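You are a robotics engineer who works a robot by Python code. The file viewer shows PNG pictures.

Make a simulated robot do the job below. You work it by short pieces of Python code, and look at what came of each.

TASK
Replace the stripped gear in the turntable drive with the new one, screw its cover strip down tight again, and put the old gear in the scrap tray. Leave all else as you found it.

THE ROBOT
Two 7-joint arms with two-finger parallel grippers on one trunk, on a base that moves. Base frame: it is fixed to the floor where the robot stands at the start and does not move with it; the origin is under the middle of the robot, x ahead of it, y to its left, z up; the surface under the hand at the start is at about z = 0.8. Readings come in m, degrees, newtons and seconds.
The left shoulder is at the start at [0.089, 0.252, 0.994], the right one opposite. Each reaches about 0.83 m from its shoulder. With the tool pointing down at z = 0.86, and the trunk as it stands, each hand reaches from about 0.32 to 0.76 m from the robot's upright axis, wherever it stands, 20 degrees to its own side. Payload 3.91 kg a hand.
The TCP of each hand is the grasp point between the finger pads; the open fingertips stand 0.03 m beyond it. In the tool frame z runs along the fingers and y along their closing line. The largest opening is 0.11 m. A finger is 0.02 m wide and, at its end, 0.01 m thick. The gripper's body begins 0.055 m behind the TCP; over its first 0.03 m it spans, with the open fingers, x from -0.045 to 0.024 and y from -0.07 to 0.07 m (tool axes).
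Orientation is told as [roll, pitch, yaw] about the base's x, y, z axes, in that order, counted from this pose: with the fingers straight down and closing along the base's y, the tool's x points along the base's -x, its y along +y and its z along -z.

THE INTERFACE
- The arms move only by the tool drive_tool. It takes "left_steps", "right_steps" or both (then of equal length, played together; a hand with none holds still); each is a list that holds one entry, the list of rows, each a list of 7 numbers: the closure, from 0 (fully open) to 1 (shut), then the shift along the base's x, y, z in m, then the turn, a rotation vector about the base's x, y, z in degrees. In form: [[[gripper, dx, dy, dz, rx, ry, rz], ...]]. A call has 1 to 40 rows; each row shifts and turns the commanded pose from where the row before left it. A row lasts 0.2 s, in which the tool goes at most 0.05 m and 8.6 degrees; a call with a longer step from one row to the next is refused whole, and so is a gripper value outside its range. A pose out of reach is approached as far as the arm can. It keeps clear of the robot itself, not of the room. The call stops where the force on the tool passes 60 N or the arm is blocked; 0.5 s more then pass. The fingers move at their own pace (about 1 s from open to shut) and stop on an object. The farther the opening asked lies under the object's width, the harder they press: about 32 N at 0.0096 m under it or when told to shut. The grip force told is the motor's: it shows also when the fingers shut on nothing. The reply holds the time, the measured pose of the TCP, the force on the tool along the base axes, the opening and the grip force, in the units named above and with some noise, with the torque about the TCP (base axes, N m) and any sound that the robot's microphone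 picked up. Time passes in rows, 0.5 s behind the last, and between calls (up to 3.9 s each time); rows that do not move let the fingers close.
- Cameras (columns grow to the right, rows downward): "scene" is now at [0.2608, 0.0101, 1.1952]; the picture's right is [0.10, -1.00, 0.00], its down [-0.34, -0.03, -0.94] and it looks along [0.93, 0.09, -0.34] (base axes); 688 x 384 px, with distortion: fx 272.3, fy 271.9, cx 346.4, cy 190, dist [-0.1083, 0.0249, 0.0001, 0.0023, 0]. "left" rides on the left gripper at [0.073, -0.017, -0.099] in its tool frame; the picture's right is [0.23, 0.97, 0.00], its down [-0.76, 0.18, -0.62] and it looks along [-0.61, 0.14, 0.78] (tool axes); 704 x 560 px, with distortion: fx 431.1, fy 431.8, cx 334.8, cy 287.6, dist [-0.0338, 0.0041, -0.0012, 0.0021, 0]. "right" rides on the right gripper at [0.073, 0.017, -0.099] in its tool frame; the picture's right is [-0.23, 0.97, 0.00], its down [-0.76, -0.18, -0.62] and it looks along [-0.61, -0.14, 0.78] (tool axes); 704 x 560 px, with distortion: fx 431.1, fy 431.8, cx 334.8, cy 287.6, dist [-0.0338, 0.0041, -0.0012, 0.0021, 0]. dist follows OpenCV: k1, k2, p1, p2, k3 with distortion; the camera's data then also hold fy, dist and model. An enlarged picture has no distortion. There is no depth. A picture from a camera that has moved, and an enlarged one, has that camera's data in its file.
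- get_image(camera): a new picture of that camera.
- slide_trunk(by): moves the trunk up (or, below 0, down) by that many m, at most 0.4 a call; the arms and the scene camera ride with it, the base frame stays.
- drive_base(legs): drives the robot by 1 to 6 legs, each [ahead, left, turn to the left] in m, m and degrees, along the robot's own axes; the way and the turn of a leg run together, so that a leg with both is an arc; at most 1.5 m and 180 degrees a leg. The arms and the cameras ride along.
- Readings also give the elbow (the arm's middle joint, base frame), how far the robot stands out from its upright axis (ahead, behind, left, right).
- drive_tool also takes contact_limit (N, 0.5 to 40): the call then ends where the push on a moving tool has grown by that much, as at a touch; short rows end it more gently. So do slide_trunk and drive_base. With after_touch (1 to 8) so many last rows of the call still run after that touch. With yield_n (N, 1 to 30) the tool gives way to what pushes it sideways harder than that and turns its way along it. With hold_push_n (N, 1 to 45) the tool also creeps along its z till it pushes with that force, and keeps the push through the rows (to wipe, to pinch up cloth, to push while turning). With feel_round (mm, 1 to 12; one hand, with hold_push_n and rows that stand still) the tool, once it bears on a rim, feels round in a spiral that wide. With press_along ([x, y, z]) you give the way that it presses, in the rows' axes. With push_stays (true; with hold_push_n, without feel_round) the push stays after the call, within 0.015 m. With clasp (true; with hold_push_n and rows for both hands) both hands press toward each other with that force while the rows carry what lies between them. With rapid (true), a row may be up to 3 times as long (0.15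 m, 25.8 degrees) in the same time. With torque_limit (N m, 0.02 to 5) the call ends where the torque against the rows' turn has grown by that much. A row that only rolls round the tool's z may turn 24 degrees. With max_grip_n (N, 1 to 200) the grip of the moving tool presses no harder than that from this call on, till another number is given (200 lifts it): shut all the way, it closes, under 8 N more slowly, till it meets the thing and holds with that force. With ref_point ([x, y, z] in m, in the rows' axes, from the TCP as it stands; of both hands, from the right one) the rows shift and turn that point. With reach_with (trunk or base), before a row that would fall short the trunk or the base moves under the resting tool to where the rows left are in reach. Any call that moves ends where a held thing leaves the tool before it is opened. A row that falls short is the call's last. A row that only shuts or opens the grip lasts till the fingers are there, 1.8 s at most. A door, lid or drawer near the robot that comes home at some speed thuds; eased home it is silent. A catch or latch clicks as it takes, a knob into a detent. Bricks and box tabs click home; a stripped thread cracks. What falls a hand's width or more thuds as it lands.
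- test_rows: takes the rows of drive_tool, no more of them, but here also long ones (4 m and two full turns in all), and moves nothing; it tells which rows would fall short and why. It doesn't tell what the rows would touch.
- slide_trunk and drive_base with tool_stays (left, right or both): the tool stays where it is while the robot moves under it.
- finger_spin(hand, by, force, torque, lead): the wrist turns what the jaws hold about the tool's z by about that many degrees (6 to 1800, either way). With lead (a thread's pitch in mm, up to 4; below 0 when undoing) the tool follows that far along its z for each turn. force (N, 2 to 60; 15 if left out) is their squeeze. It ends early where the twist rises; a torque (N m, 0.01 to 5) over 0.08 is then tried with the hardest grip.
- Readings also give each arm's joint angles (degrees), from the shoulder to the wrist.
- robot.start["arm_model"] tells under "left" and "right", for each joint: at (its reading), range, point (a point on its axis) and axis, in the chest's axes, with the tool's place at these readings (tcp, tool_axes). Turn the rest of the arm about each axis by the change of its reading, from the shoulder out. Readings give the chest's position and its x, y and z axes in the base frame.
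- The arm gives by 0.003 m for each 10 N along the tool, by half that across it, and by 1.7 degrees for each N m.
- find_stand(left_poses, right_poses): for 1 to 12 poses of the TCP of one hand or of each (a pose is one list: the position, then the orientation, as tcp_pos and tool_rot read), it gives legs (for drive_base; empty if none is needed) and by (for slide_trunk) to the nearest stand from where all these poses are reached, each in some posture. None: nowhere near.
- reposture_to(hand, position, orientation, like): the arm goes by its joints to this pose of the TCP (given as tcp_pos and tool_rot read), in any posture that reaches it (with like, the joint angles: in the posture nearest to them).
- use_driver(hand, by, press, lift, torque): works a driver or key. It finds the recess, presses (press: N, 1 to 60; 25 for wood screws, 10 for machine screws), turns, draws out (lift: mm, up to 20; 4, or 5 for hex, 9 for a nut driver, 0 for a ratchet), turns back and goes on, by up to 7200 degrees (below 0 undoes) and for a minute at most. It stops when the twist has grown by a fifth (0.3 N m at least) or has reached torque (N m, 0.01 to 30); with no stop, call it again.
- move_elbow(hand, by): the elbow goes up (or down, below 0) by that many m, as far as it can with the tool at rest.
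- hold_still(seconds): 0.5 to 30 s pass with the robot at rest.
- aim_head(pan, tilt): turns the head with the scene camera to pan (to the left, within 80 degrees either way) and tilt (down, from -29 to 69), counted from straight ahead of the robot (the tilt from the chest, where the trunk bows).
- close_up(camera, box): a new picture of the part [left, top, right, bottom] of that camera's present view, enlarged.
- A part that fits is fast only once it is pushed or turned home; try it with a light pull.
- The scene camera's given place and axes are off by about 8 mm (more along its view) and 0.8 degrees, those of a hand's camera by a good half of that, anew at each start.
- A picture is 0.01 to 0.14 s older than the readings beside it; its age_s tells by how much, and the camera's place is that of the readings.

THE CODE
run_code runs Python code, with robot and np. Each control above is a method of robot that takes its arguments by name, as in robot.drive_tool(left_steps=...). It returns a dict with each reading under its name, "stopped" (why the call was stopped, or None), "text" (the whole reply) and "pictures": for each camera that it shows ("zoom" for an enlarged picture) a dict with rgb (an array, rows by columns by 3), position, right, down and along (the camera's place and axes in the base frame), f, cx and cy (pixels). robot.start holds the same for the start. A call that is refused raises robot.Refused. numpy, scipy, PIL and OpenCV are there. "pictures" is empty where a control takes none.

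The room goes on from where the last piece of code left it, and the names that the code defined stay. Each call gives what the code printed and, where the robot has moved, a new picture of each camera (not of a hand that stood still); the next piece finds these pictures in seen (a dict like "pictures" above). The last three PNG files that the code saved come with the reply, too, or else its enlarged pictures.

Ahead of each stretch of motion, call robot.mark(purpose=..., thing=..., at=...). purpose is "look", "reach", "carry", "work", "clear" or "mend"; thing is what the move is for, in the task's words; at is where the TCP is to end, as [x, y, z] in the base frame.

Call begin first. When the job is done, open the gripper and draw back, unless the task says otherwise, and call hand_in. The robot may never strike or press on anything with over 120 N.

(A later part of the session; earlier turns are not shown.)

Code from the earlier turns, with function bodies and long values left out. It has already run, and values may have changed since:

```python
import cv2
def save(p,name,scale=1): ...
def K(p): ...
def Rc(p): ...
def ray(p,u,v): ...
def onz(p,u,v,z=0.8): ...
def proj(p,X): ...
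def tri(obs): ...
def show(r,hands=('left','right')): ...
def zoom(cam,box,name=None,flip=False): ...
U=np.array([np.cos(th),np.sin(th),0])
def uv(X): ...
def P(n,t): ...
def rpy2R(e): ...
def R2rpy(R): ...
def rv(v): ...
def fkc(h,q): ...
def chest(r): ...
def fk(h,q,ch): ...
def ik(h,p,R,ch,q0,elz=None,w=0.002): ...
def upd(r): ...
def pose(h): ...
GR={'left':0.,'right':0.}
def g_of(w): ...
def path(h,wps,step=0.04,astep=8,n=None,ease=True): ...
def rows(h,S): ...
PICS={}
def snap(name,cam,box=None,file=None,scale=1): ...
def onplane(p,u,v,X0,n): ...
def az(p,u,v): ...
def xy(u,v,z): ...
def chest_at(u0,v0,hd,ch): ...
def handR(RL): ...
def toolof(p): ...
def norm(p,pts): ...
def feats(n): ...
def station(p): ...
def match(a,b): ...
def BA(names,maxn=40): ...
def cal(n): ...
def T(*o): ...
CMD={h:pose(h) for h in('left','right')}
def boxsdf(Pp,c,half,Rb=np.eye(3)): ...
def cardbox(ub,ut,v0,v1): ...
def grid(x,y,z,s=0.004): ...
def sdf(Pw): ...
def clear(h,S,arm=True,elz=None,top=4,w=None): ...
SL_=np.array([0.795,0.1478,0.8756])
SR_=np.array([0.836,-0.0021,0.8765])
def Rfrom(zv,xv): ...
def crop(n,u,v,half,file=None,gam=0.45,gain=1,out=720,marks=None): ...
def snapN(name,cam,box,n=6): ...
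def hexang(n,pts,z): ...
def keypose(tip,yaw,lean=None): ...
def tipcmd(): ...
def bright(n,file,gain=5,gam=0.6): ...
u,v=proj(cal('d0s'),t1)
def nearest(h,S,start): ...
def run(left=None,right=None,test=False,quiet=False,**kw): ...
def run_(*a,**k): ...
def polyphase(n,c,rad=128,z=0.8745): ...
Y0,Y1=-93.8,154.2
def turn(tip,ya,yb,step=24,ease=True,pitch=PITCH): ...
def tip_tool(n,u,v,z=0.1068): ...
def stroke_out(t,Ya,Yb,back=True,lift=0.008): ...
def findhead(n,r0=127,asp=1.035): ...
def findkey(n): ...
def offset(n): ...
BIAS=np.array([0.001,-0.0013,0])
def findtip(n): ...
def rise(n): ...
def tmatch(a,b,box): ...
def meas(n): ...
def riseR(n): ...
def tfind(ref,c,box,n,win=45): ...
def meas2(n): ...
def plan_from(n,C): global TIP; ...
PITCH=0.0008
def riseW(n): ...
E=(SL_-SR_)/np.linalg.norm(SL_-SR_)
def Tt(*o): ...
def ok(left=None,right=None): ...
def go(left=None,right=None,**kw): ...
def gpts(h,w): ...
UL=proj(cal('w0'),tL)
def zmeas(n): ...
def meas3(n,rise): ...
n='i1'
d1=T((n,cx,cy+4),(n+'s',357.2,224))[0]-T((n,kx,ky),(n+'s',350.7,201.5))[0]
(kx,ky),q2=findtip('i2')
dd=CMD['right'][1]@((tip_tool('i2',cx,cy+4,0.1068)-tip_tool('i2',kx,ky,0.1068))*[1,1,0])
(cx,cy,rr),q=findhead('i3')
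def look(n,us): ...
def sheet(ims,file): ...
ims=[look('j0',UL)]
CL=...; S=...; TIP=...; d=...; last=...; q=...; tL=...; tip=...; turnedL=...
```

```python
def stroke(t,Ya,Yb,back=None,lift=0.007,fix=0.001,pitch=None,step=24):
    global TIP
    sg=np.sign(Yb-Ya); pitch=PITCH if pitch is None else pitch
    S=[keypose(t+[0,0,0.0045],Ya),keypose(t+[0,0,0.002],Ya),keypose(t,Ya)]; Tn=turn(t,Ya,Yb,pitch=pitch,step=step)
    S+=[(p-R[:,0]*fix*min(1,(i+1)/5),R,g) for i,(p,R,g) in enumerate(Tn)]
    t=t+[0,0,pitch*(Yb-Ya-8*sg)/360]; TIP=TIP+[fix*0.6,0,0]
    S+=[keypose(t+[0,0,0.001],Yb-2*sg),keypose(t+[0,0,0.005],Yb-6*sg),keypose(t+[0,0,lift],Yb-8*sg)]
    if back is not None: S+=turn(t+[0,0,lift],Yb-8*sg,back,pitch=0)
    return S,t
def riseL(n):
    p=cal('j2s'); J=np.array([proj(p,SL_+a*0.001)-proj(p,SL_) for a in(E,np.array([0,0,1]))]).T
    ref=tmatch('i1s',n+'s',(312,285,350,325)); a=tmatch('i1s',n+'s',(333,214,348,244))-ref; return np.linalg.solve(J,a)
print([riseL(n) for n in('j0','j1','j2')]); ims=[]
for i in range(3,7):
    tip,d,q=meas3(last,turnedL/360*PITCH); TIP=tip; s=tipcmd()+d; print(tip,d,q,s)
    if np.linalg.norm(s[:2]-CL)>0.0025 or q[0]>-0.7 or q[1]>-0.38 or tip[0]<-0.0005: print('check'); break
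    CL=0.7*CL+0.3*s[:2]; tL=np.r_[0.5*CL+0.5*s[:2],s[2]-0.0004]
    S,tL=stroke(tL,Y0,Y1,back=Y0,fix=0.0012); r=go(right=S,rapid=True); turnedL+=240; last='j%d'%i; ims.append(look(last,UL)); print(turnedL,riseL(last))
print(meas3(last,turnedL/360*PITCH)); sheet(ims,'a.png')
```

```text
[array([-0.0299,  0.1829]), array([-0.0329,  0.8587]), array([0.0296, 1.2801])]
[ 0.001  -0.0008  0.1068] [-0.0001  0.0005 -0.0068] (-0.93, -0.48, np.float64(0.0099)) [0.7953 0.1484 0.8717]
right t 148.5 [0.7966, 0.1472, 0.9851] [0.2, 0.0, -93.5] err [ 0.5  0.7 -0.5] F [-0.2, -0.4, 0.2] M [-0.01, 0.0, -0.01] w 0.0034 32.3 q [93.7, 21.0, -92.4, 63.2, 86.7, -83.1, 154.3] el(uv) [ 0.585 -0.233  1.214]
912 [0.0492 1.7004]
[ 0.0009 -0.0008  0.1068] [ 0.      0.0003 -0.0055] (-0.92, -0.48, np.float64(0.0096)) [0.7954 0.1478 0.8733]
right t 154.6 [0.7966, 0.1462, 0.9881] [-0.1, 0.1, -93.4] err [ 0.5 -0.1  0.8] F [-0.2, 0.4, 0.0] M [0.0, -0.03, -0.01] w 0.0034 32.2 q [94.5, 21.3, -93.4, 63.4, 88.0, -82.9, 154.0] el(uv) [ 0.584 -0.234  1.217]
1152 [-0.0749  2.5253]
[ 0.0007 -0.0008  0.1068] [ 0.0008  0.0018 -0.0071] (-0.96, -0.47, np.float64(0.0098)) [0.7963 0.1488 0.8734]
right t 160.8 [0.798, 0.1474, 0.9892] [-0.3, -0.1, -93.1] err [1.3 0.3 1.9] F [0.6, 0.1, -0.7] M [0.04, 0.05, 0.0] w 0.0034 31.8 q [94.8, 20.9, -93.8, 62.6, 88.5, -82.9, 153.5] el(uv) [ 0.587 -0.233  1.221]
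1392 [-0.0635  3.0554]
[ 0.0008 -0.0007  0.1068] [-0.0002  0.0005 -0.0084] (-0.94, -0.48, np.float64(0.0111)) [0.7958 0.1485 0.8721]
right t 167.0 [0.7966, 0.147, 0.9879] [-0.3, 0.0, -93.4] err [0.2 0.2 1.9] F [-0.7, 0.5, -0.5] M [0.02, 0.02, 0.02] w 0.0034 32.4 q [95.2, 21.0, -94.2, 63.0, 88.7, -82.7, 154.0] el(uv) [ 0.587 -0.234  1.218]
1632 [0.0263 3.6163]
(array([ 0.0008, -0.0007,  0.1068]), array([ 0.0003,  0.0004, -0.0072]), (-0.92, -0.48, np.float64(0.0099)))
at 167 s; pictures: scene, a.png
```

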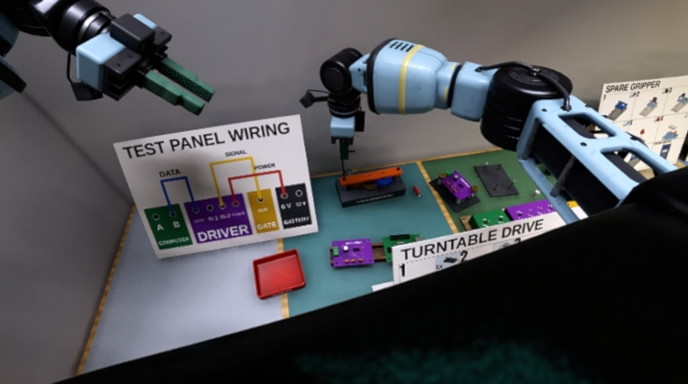

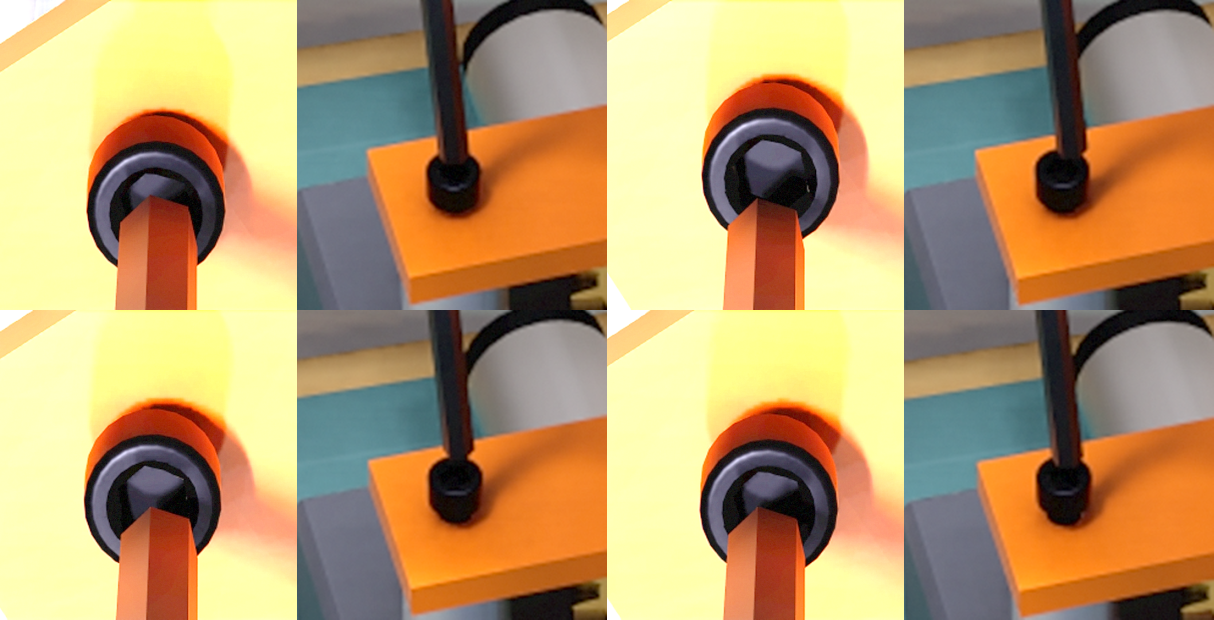

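```python
tip,d,q=meas3(last,turnedL/360*PITCH); TIP=tip; s=tipcmd()+d
CL=0.7*CL+0.3*s[:2]; tL=np.r_[0.5*CL+0.5*s[:2],s[2]-0.0002]
S,tL=stroke(tL,Y0,Y1+6,back=Y0+6,fix=0.0006); r=go(right=S,rapid=True); turnedL+=246; last='j7'; save(look(last,UL),'a.png'); print(turnedL,riseL(last),meas3(last,0.0041))
snapN('j7d','scene',[330,150,415,200],3); bright('j7d','b.png',1.3,.7)
p=cal('f4s'); J=np.array([proj(p,SR_+a*0.001)-proj(p,SR_) for a in(E,np.array([0,0,1]))]).T
print('right free rise',np.linalg.solve(J,tmatch('e2s','f4s',(326,212,343,240))-tmatch('e2s','f4s',(395,250,440,305))))
```

```text
right t 173.4 [0.7977, 0.1475, 0.9894] [0.1, 0.0, -87.4] err [1.  0.4 3.2] F [0.1, 0.5, 0.1] M [0.04, -0.03, 0.01] w 0.0034 31.9 q [95.0, 21.1, -94.0, 63.1, 88.4, -82.6, 147.9] el(uv) [ 0.587 -0.234  1.218]
1878 [-0.2968  3.5162] (array([ 0.0007, -0.0007,  0.1068]), array([-0.0014,  0.0006, -0.0069]), (-0.9, -0.43, np.float64(0.0103)))
right free rise [-0.3781  4.1591]
at 173 s; pictures: scene, right, a.png, b.png
```

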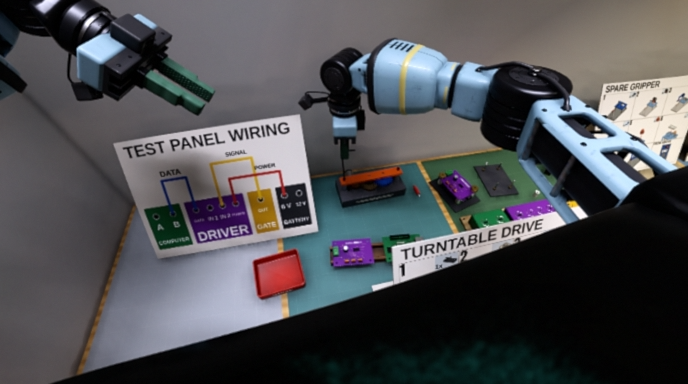

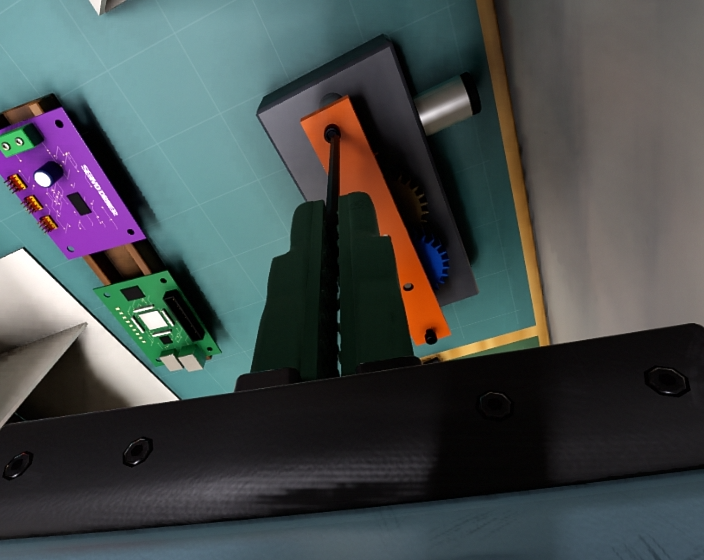

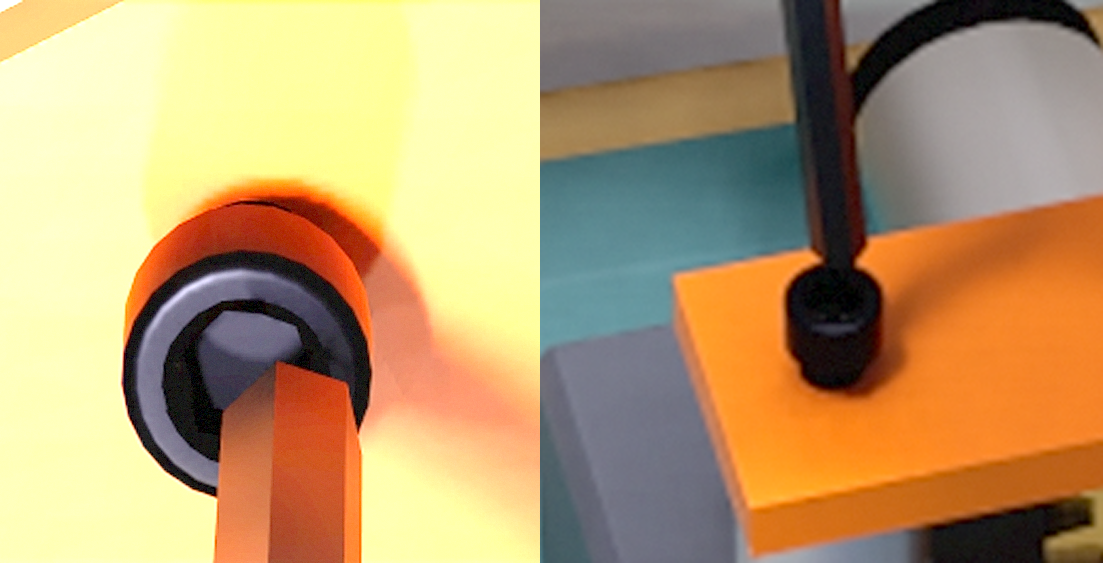

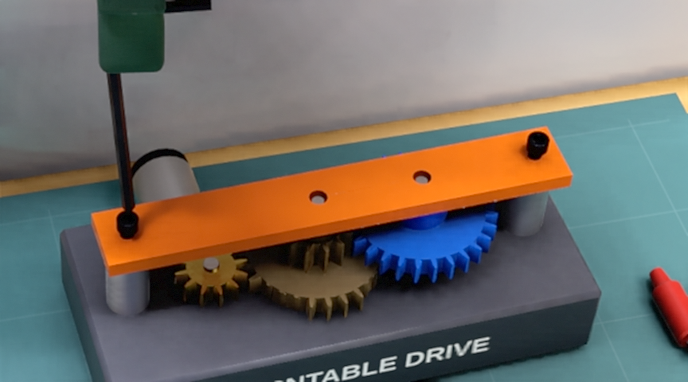

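```python
snapN('j7w','right',[290,85,380,157],2); bright('j7w','a.png',1.5)
snapN('j7t','scene',[230,160,440,300],1); bright('j7t','b.png',1.2,.8)
```

```text
at 173 s; pictures: a.png, b.png
```

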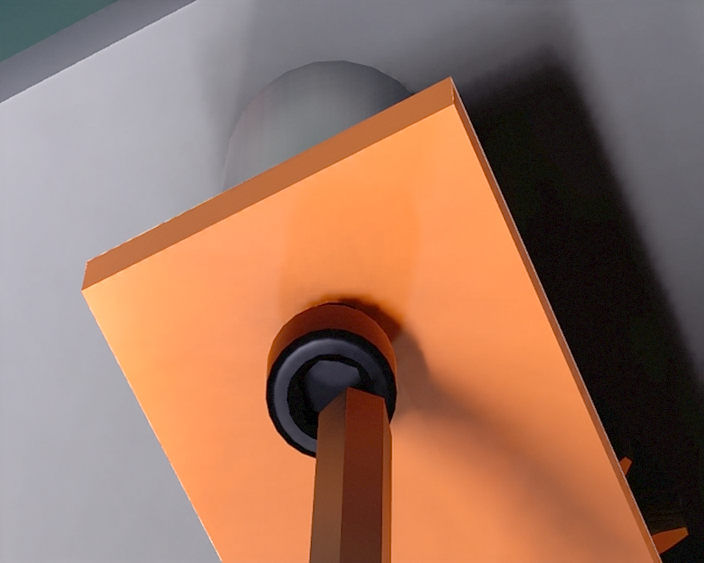

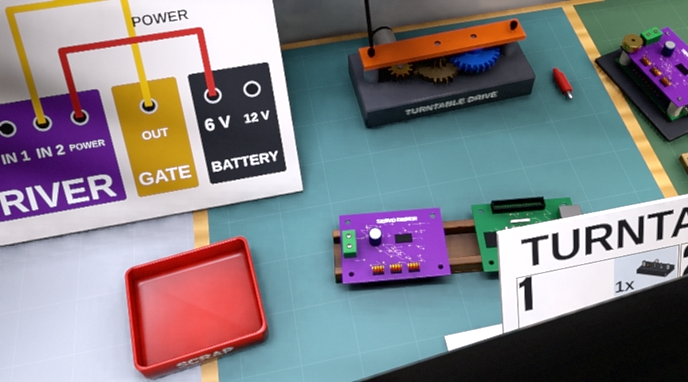

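```python
def headoff(n,c1,c2,hd,zh):
    p=cal(n); C1,C2,H=onz(p,*c1,0.869),onz(p,*c2,0.869),onz(p,*hd,zh); e=(C2-C1)/np.linalg.norm(C2-C1); f=np.cross([0,0,1],e); m=(C1+C2)/2
    return np.round([np.linalg.norm(C2-C1)*1000,(H-m)@e*1000,(H-m)@f*1000],2)
print('left',headoff('j7w',(82.5,291.5),(453,103.5),(331.5,394.5),0.8775))
print('right threaded',headoff('f3w',(169,471),(553,236),(266,253),0.8775),'free',headoff('f4w',(171,465),(552,232),(272,256),0.8775))
p=cal('j7t')
for nme,a in[('din back L',(340,214,.815)),('din back R',(570,200,.815)),('din hdr',(492,200,.825)),('din front L',(336,283,.8)),('base FL',(366,127,.8)),('base FR',(530,94,.8)),('plug',(571,97,.803)),('plug',(556,70,.803)),('card',(302,191,.8)),('tray',(126,268,.825)),('tray',(246,236,.825)),('tray',(268,333,.825)),('tray',(139,372,.825)),('TT foot',(446,335,.8))]: print(nme,uv(onz(p,*a)))
print(Tt(('j7t',248,237),('L2',252,110),('S0l',209,210)),Tt(('j7t',125,268),('L2',346,101),('S0l',355,197)),Tt(('j7t',269,335),('L2',240,24),('S0l',173,78)))
```

```text
left [ 26.09  -0.28 -10.21]
right threaded [26.23  0.15 10.27] free [26.19  0.12  9.79]
din back L [0.6646 0.0332 0.815 ]
din back R [ 0.6362 -0.1879  0.815 ]
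din hdr [ 0.6456 -0.1108  0.825 ]
din front L [0.6034 0.0476 0.8   ]
base FL [ 0.7719 -0.012   0.8   ]
base FR [ 0.781  -0.1997  0.8   ]
plug [ 0.7658 -0.2415  0.803 ]
plug [ 0.8066 -0.2391  0.803 ]
card [0.7063 0.0656 0.8   ]
tray [0.6425 0.2297 0.825 ]
tray [0.6533 0.1222 0.825 ]
tray [0.5594 0.1112 0.825 ]
tray [0.5479 0.2169 0.825 ]
TT foot [ 0.5374 -0.039   0.8   ]
(array([0.6515, 0.1202, 0.8272]), [0.0007, 0.0017, 0.0019]) (array([0.6402, 0.231 , 0.8281]), [0.0015, 0.0016, 0.0005]) (array([0.5617, 0.1113, 0.817 ]), [0.0009, 0.0011, 0.0015])
at 173 s; pictures: none, as the robot has not moved
```

```python
def rebase(h,n=None):
    p=snap('tmp_'+h,h); t,R=toolof(p); pm,Rm=pose(h); CMD[h]=((t+pm)/2*0.8+CMD[h][0]*0.2,CMD[h][1]); return CMD[h][0]
rebase('right'); rebase('left')
RLh=CMD['left'][1].copy(); pLh=CMD['left'][0]+RLh[:,2]*0.07
def right_at_handover(tip,lean_deg,zl):
    RR=handR(RLh)@rv([0,lean_deg,0]); tipw=pLh+RLh@np.array([0.025,0,zl]); return tipw-RR@tip,RR
TIP=np.array([0.0007,-0.0005,0.1068]); pR2,RR2=right_at_handover(TIP,3.7,0.025); print(RLh.T@RR2@np.array([-0.0061,0,0.0933]),pR2,R2rpy(RR2))
S=path('right',[(CMD['right'][0]+[0,0,0.02],None,1),(pR2,RR2,1)],step=0.035); cl=clear('right',S,elz=1.25); print(len(S),cl); assert cl[0][0][1][0]>0.008
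robot.mark(purpose="carry",thing="hex key",at=pR2.tolist())
r=go(right=S)
robot.mark(purpose="reach",thing="hex key",at=pLh.tolist())
snap('m0l','left',[240,80,440,300],'a.png')
tp,R=CMD['left']; print([R.T@(onplane(cal('m0l'),uu,vv,tp+R[:,2]*0.095,R[:,2])-toolof(PICS['m0l'])[0]) for uu,vv in[(380,50),(292,420)]])
```

```text
[ 0.0935  0.0001 -0.    ] [0.6208 0.2282 1.2447] [39.7614  2.9098 -1.5114]
13 ([(('rail', 'wall'), (0.0353, 0)), (('cam', 'W'), (0.0422, 0)), (('cam', 'wall'), (0.0589, 0)), (('wrist', 'wall'), (0.0604, 0))], [98.0, 32.0, -61.0, 107.0, 94.0, -77.0, 97.0])
right t 176.5 [0.6207, 0.2277, 1.2435] [39.8, 2.6, -1.0] err [-0.1 -0.5 -1.2] F [0.2, -0.5, -0.4] M [0.0, -0.03, 0.01] w 0.0034 32.2 q [106.1, 34.8, -72.5, 107.6, 100.4, -68.4, 95.6] el(uv) [ 0.56  -0.312  1.289]
[array([0.0239, 0.0007, 0.0941]), array([-0.0471,  0.0008,  0.0941])]
at 176 s; pictures: scene, right, a.png
```

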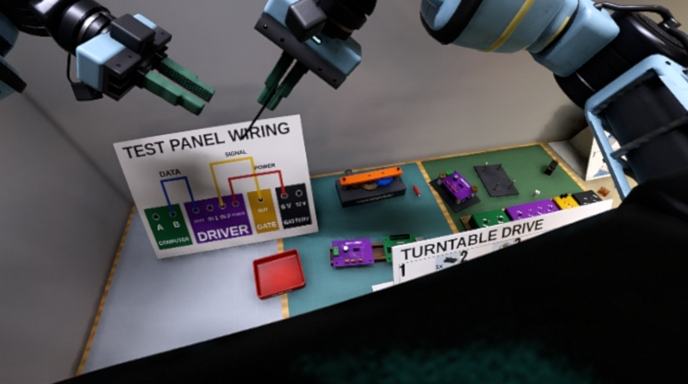

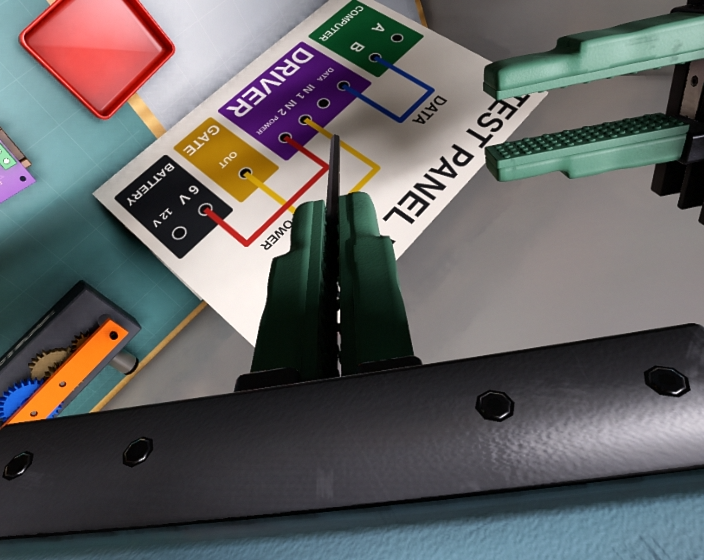

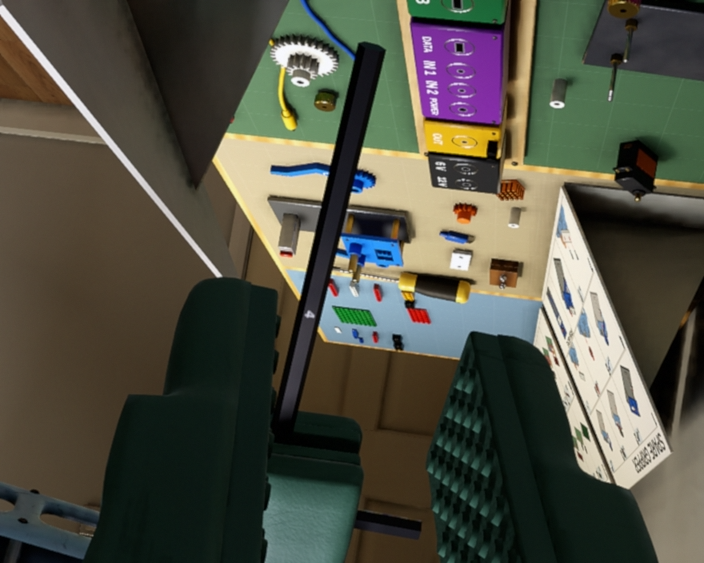

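```python
snap('m0g','left',[298,78,346,124])
pLh=pLh-RLh[:,1]*0.0008
S=[(pLh-RLh[:,2]*d,RLh,g_of(0.02)) for d in(0.055,0.03,0.01,0.0,0.0)]+[(pLh,RLh,1.0)]*2
r=go(left=S); print(r['right_contact_force'],r['right_moment'])
snap('m1r','right',[230,80,480,330],'a.png')
```

```text
left t 178.4 [0.616, 0.2999, 1.1996] [0.0, -50.1, -93.8] err [-1.2  0.4  1.9] F [1.7, -0.3, 0.1] M [0.01, 0.07, 0.13] w 0.0033 31.4 q [104.6, 32.6, -84.7, 86.5, 136.5, -71.6, -62.0] el(uv) [0.479 0.509 1.274]
  mean F [0.84, -0.46, -0.07]
[-1.2, 0.4, 0.6] [-0.04, 0.02, 0.03]
at 178 s; pictures: scene, left, a.png
```

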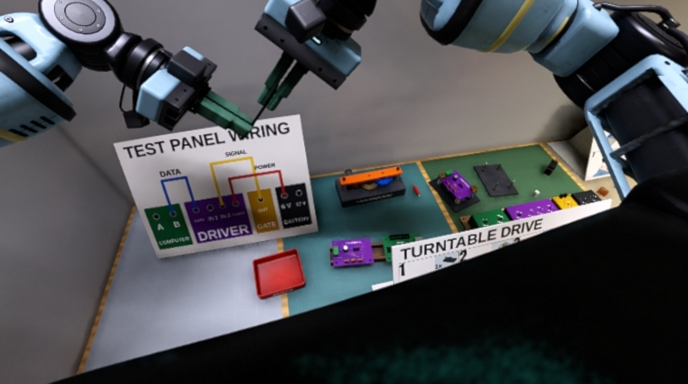

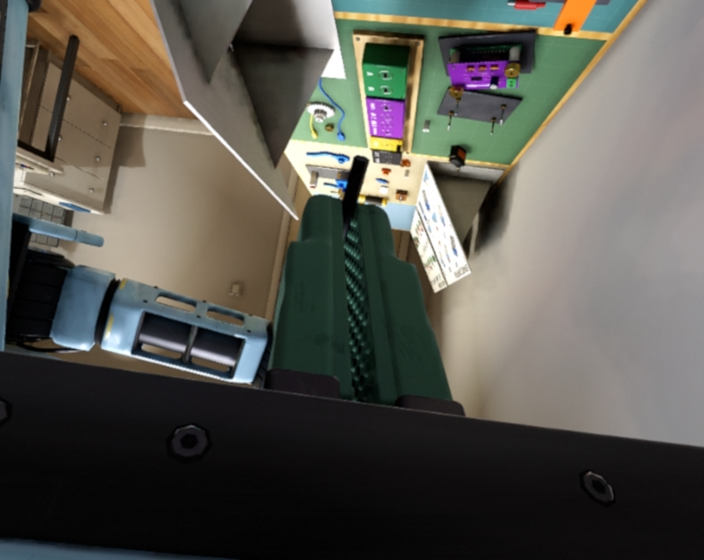

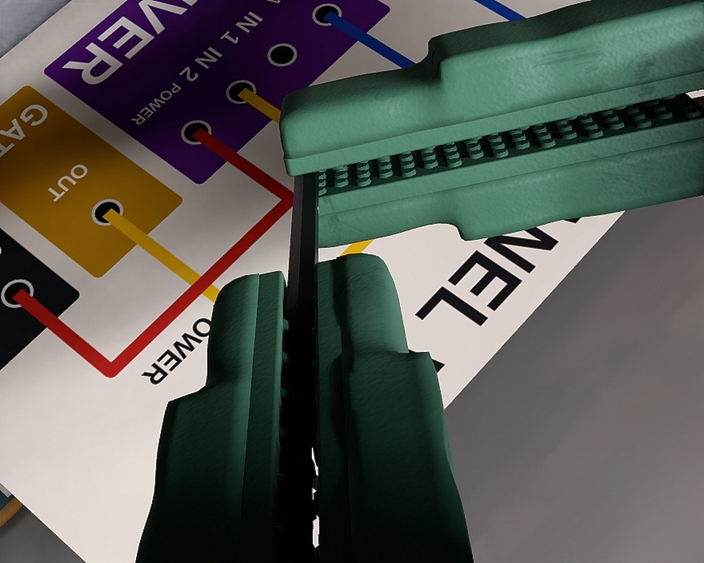

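```python
def chain(h,S,wps,**kw):
    keep=(CMD[h],GR[h]); CMD[h]=S[-1][:2]; GR[h]=S[-1][2]
    try: return S+path(h,wps,**kw)
    finally: CMD[h],GR[h]=keep
HO2=dict(pL=pLh.copy(),RL=RLh.copy(),pR=pR2.copy(),RR=RR2.copy())
YS=105.8; RS=rpy2R([0,0,YS]); MID=np.array([0.8178,0.0729,0.869])
S=[(pR2,RR2,g_of(0.02))]+[(pR2-RR2[:,2]*d,RR2,g_of(0.02)) for d in(0.008,0.028)]
S=chain('right',S,[(pR2-RR2[:,2]*0.055,RR2,g_of(0.026)),(MID+[0,0,0.075],RS,g_of(0.042)),(MID+[0,0,0.045],RS,g_of(0.042))],step=0.035)
cl=clear('right',S,elz=1.21); print(len(S),cl); assert cl[0][0][1][0]>0.008
robot.mark(purpose="reach",thing="cover strip",at=(MID+[0,0,0.0225]).tolist())
r=go(right=S); print(r['left_grip_width'],r['left_finger_force'])
snap('n0','right'); snapN('n0s','scene',[330,150,415,200],2); bright('n0s','b.png',1.3,.7); snapN('n0z','right',[200,0,480,330],1); bright('n0z','a.png',1.2,.7)
```

```text
19 ([(('rail', 'wall'), (0.0261, 18)), (('wrist', 'wall'), (0.0474, 18)), (('fing', 'wall'), (0.0568, 18)), (('cyl', 'wall'), (0.0625, 18))], [95.0, 27.0, -109.0, 61.0, 96.0, -69.0, -53.0])
right t 183.1 [0.8196, 0.0734, 0.9139] [0.0, 0.0, 106.2] err [ 1.8  0.5 -0.1] F [0.2, 0.3, -0.1] M [0.02, -0.04, -0.02] w 0.0423 0.0 q [84.8, 27.7, -88.3, 61.1, 80.7, -78.8, -53.8] el(uv) [ 0.568 -0.273  1.168]
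0.0033 32.1
at 183 s; pictures: scene, right, b.png, a.png
```

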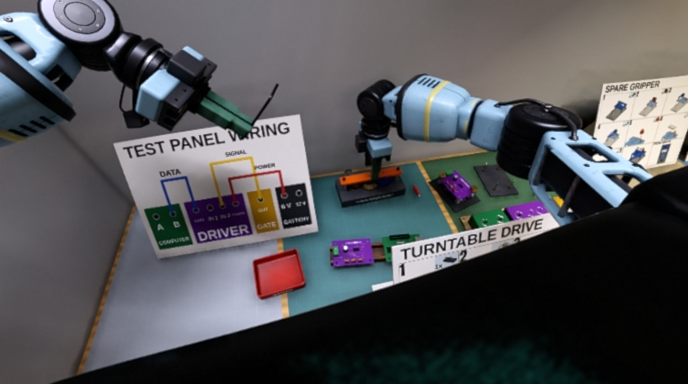

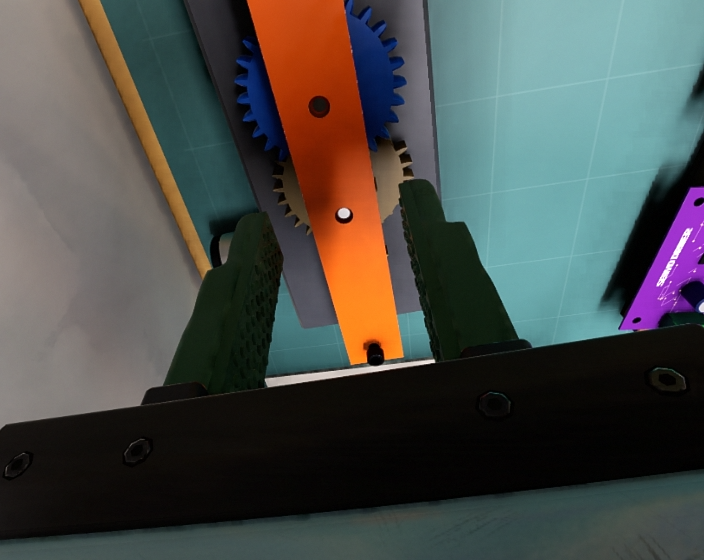

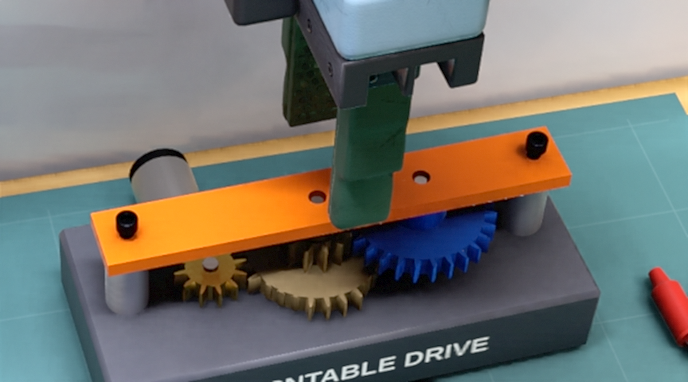

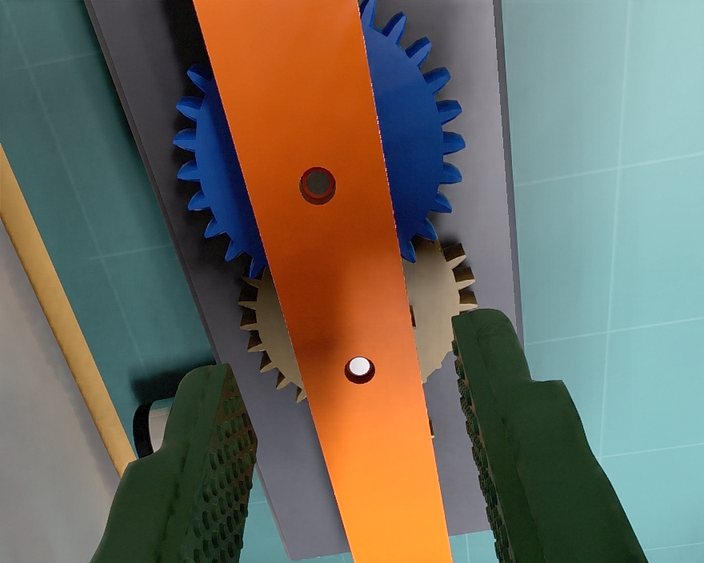

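```python
r=upd(robot.move_elbow(hand='right',by=0.06)); print(r['right_tcp_pos'],r['right_joint angles'],uv(r['right_elbow']),r['stopped'])
snapN('n1z','right',[200,0,480,330],1); bright('n1z','a.png',1.2,.7)
def intool(n,uu,vv,z):
    tp,R=toolof(PICS[n]); return R.T@(onz(cal(n),uu,vv,z)-tp)
def stripedges(n,z,rows_):
    im=PICS[n]['avg']; m=(im[:,:,0]>1.5*im[:,:,1])&(im[:,:,0]>2.5*im[:,:,2])&(im[:,:,0]>50); L=[];Rr=[]
    for y in rows_:
        xs=np.where(m[y])[0]; L.append(intool(n,xs.min()-.5,y,z)); Rr.append(intool(n,xs.max()+.5,y,z))
    L=np.array(L);Rr=np.array(Rr); a=np.polyfit(L[:,0],L[:,1],1); b=np.polyfit(Rr[:,0],Rr[:,1],1)
    return dict(ang=np.degrees([a[0],b[0]]),mid=(a[1]+b[1])/2,w=b[1]-a[1])
print(stripedges('n1z',0.869,range(10,400,20)))
for c in[(318,185.5),(360,370)]:
    d=tmatch('n0z','n1z',(int(c[0])-25,int(c[1])-25,int(c[0])+25,int(c[1])+25)); print(intool('n1z',*(c+d),0.869),onz(cal('n1z'),*(c+d),0.869))
print('fingers',tip_tool('n1z',230,364,0.03),tip_tool('n1z',452,317,0.03),tip_tool('n1z',258,441,0.03))
```

```text
[0.8194, 0.0732, 0.9135] [98.3, 25.0, -117.0, 61.1, 102.8, -65.2, -54.1] [ 0.5804 -0.259   1.2266] None
{'ang': array([60.6636,  0.5061]), 'mid': np.float64(-0.030819469854476433), 'w': np.float64(0.09220474847946786)}
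[0.0325 0.0025 0.0444] [0.8251 0.041  0.869 ]
[-0.008   0.0021  0.0444] [0.8144 0.08   0.869 ]
fingers [ 0.0076 -0.0211  0.03  ] [0.0078 0.0233 0.03  ] [-0.0114 -0.0211  0.03  ]
at 185 s; pictures: scene, a.png
```

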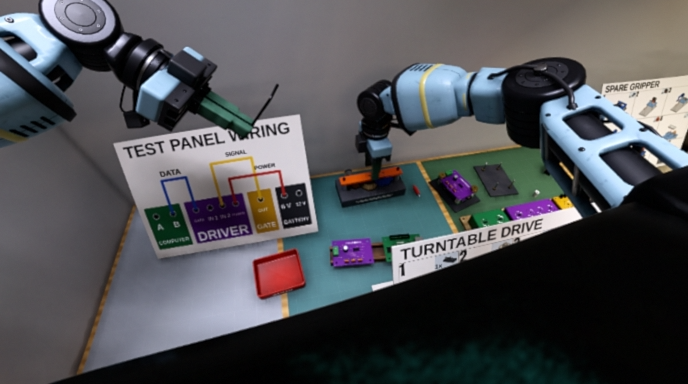

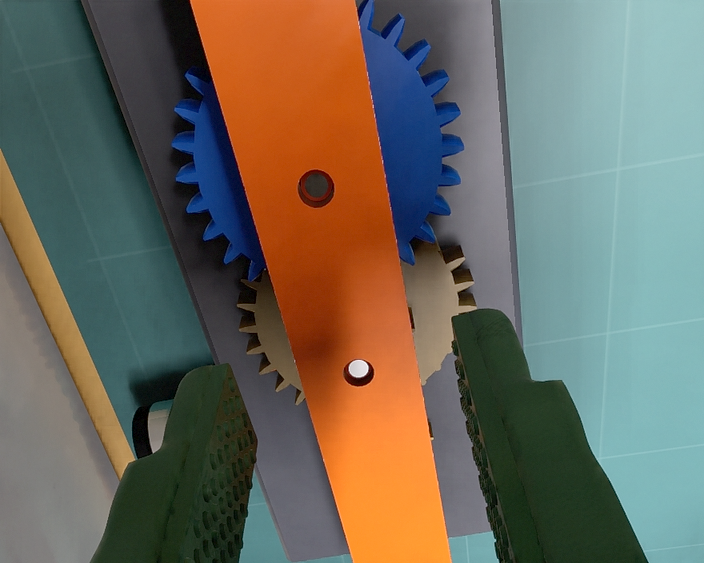

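```python
YS=105.3; RS=rpy2R([0,0,YS]); pS=CMD['right'][0]+RS[:,1]*0.001+[0,0,-0.0222]
S=[(pS+[0,0,z],RS,g_of(w)) for z,w in((0.016,0.04),(0.008,0.037),(0.002,0.035),(0,0.035))]+[(pS,RS,1.0)]*3
r=go(right=S,max_grip_n=20)
snap('n2','right'); snapN('n2s','scene',[330,150,415,200],2); bright('n2s','b.png',1.3,.7); snapN('n2z','right',[200,0,480,400],1); bright('n2z','a.png',1.2,.7)
```

```text
right t 186.7 [0.8183, 0.0729, 0.8931] [0.1, 0.0, 105.8] err [1.5 0.3 1.3] F [0.0, -0.2, 0.8] M [0.05, -0.01, -0.03] w 0.0254 18.5 q [95.8, 24.4, -116.6, 59.3, 101.9, -63.8, -54.3] el(uv) [ 0.58  -0.254  1.212]
  mean F [0.26, 0.31, -0.15]
at 187 s; pictures: scene, right, b.png, a.png
```

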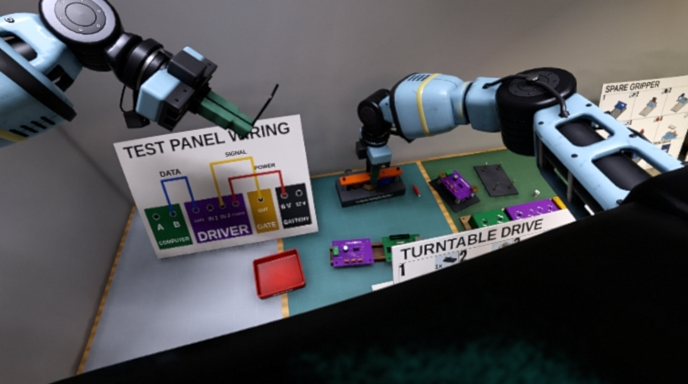

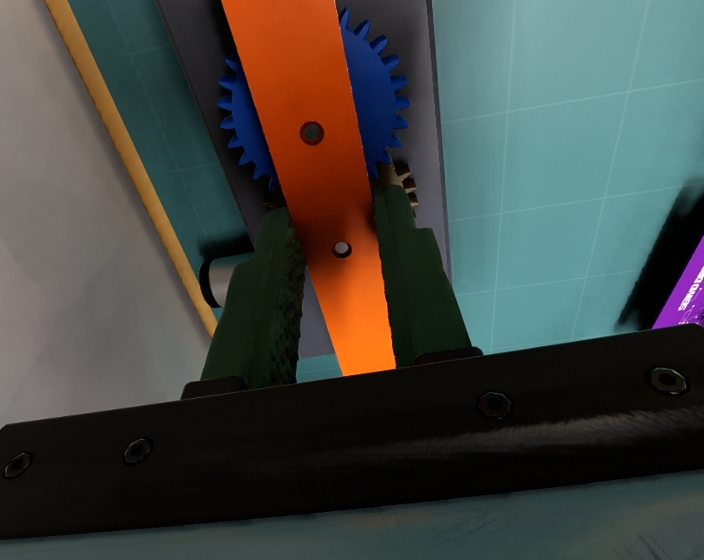

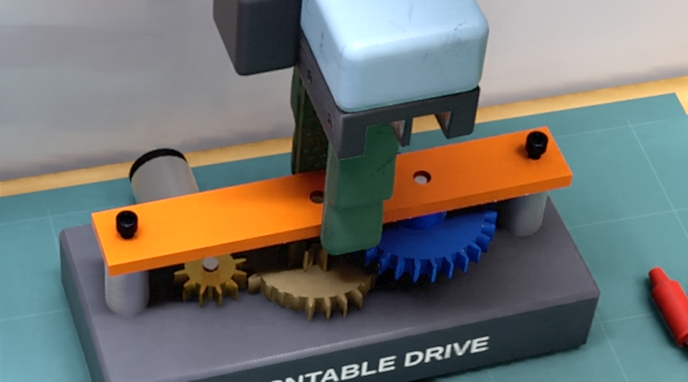

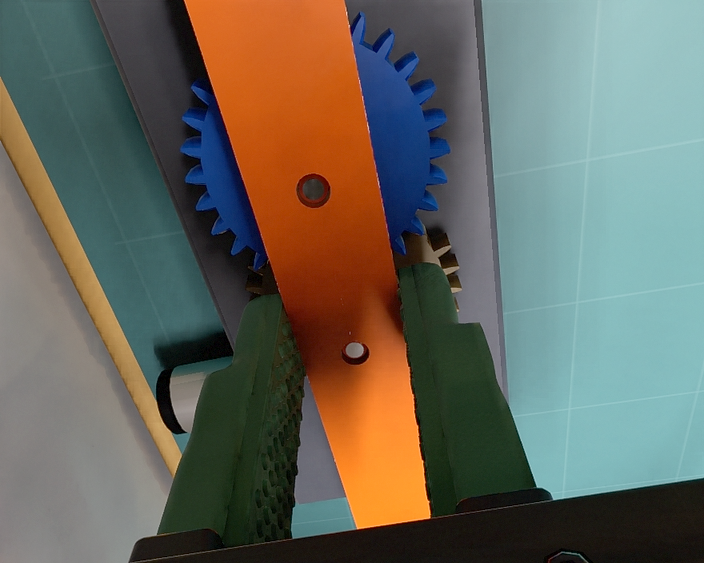

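```python
STRIP_PARK=xy(0.718,-0.10,0.829)
robot.mark(purpose="carry",thing="cover strip",at=STRIP_PARK.tolist())
S=[(pS+[0,0,z],RS,1.0) for z in(0.0015,0.003,0.0045,0.006,0.008,0.011,0.015)]
r=go(right=S,contact_limit=3.5)
snap('n3','right'); snapN('n3s','scene',[330,150,415,200],2); bright('n3s','b.png',1.3,.7); snapN('n3z','right',[200,0,480,400],1); bright('n3z','a.png',1.2,.7)
```

```text
right t 188.5 [0.8162, 0.0718, 0.9072] [0.0, 0.0, 105.8] err [-0.6 -0.8  0.4] F [-0.4, 0.3, -0.7] M [-0.03, -0.03, 0.0] w 0.0254 17.9 q [98.6, 25.3, -118.0, 62.0, 103.1, -64.2, -53.3] el(uv) [ 0.58  -0.261  1.227]
at 189 s; pictures: scene, right, b.png, a.png
```

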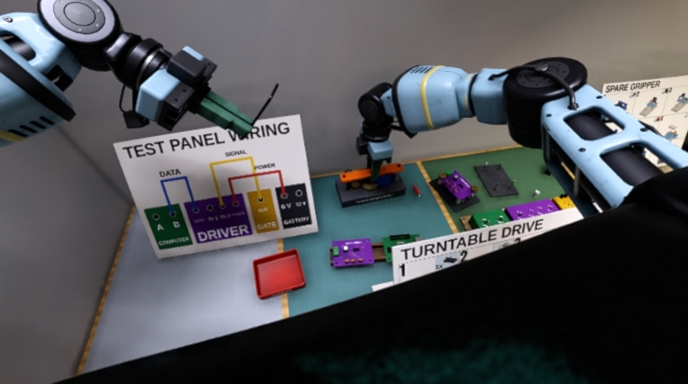

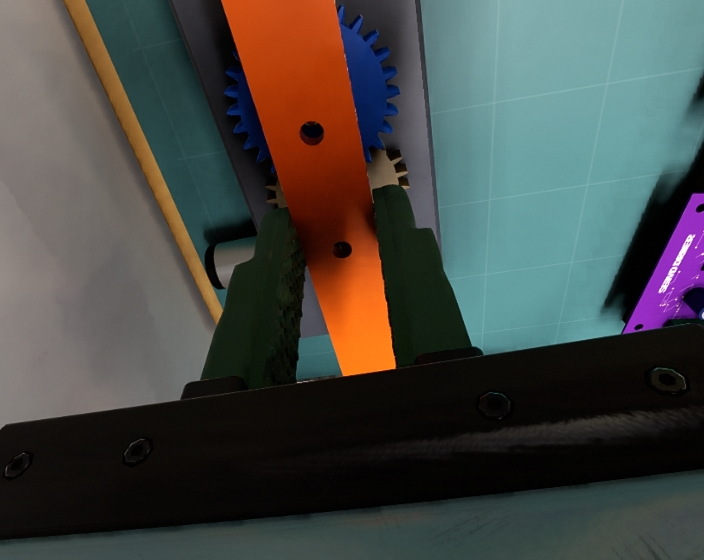

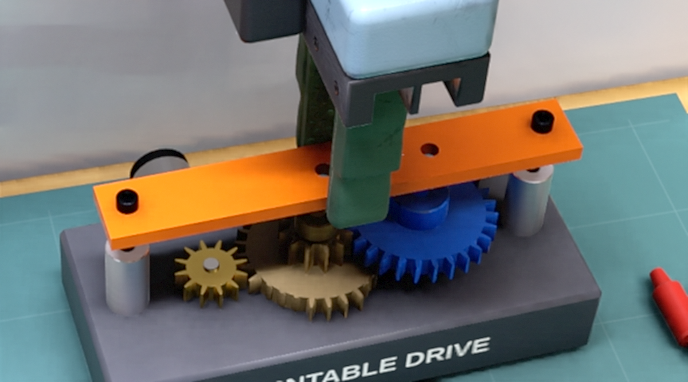

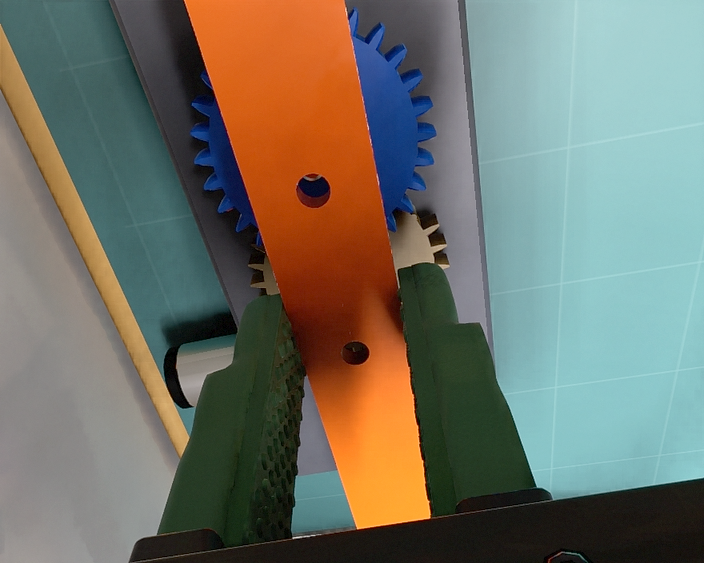

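```python
pk=xy(0.718,-0.10,0.846)
S=path('right',[(pS*0.75+pk*0.25+[0,0,0.034],RS,1),(pk+U*0.012+[0,0,0.05],RS,1),(pk+[0,0,0.02],RS,1),(pk,RS,1)],step=0.018)
cl=clear('right',S,elz=1.19,w=0.026); print(len(S),cl); assert cl[0][0][1][0]>-0.002
r=go(right=S)
S=[(np.r_[pk[:2],z],RS,1.0) for z in [0.842,0.839]+list(np.arange(0.837,0.825,-0.0015))]
r=go(right=S,contact_limit=4)
snap('n4','right'); snapN('n4s','scene',[325,160,445,240],2); bright('n4s','b.png',1.3,.7)
```

```text
8 ([(('fing', 'din'), (0.0065, 7)), (('rail', 'wall'), (0.0439, 0)), (('upper', 'TT'), (0.062, 4)), (('wrist', 'wall'), (0.0651, 0))], [91.0, 35.0, -114.0, 85.0, 84.0, -61.0, -34.0])
right t 190.6 [0.7216, 0.0548, 0.8471] [0.0, 0.0, 105.8] err [-1.2 -0.5  1.1] F [-0.2, -1.2, 0.0] M [-0.01, 0.02, 0.0] w 0.0254 18.5 q [97.1, 32.0, -124.3, 85.1, 90.5, -54.0, -33.6] el(uv) [ 0.568 -0.302  1.216]
right t 193.2 [0.7221, 0.0558, 0.8304] [0.0, 0.0, 105.8] err [-0.7  0.5 -0. ] F [0.2, -0.5, 0.6] M [-0.01, -0.02, 0.02] w 0.0254 18.2 q [94.5, 31.1, -123.9, 82.6, 89.7, -53.0, -34.3] el(uv) [ 0.565 -0.295  1.203]
  >> stopped in row 11 (right hand): the force on the tool changed by as much as was asked; the commanded pose now lies on the row's line, as far along as the tool got
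at 193 s; pictures: scene, right, b.png
```

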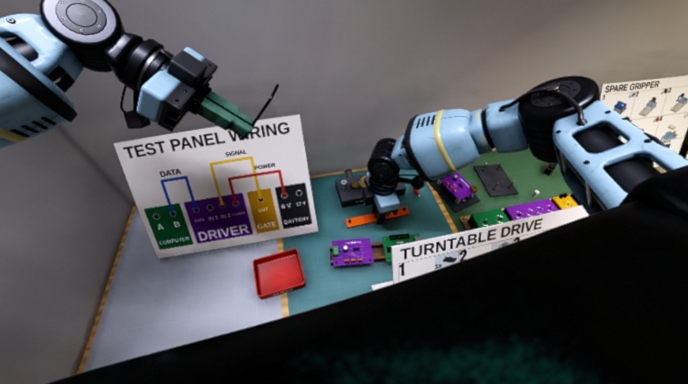

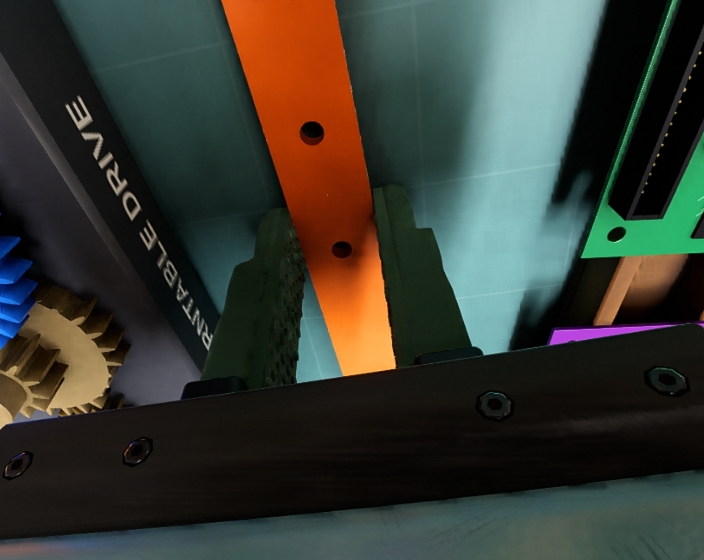

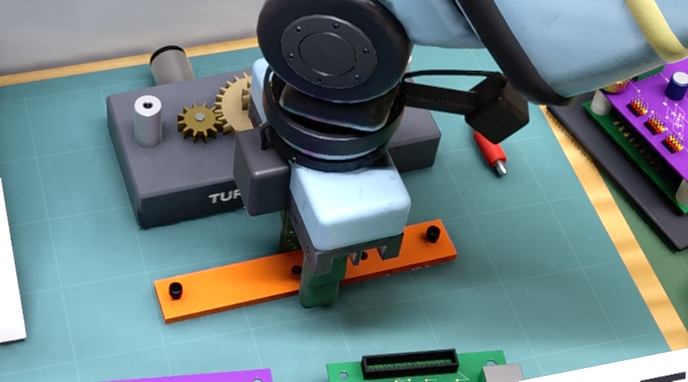

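```python
STRIP_PARK=CMD['right'][0].copy(); AXB=np.array([0.8252,0.0408,0.0]); AXM=np.array([0.8143,0.0794,0.0])
robot.mark(purpose="reach",thing="blue gear",at=(AXB+[0,0,0.884]).tolist())
g=g_of(0.034); S=[(STRIP_PARK,RS,g)]+[(STRIP_PARK+[0,0,z],RS,g) for z in(0.005,0.02)]
S=chain('right',S,[(STRIP_PARK+[0,0,0.07]+U*0.012,RS,g),(STRIP_PARK*0.5+AXB*0.5+[0,0,0.922-STRIP_PARK[2]/2],RS,g),(AXB+[0,0,0.915],RS,g)],step=0.025)
r=go(right=S)
snap('o0','right'); snapN('o0s','scene',[330,150,415,200],2); bright('o0s','b.png',1.3,.7); snapN('o0z','right',[220,90,460,380],1); bright('o0z','a.png',1.2,.7)
```

```text
right t 195.7 [0.8252, 0.0425, 0.9146] [0.2, -0.1, 105.8] err [ 0.   1.7 -0.4] F [0.3, 0.6, 0.3] M [-0.04, 0.01, -0.03] w 0.0344 0.0 q [98.4, 29.5, -116.0, 63.3, 101.5, -65.6, -55.7] el(uv) [ 0.573 -0.283  1.226]
at 196 s; pictures: scene, right, b.png, a.png
```

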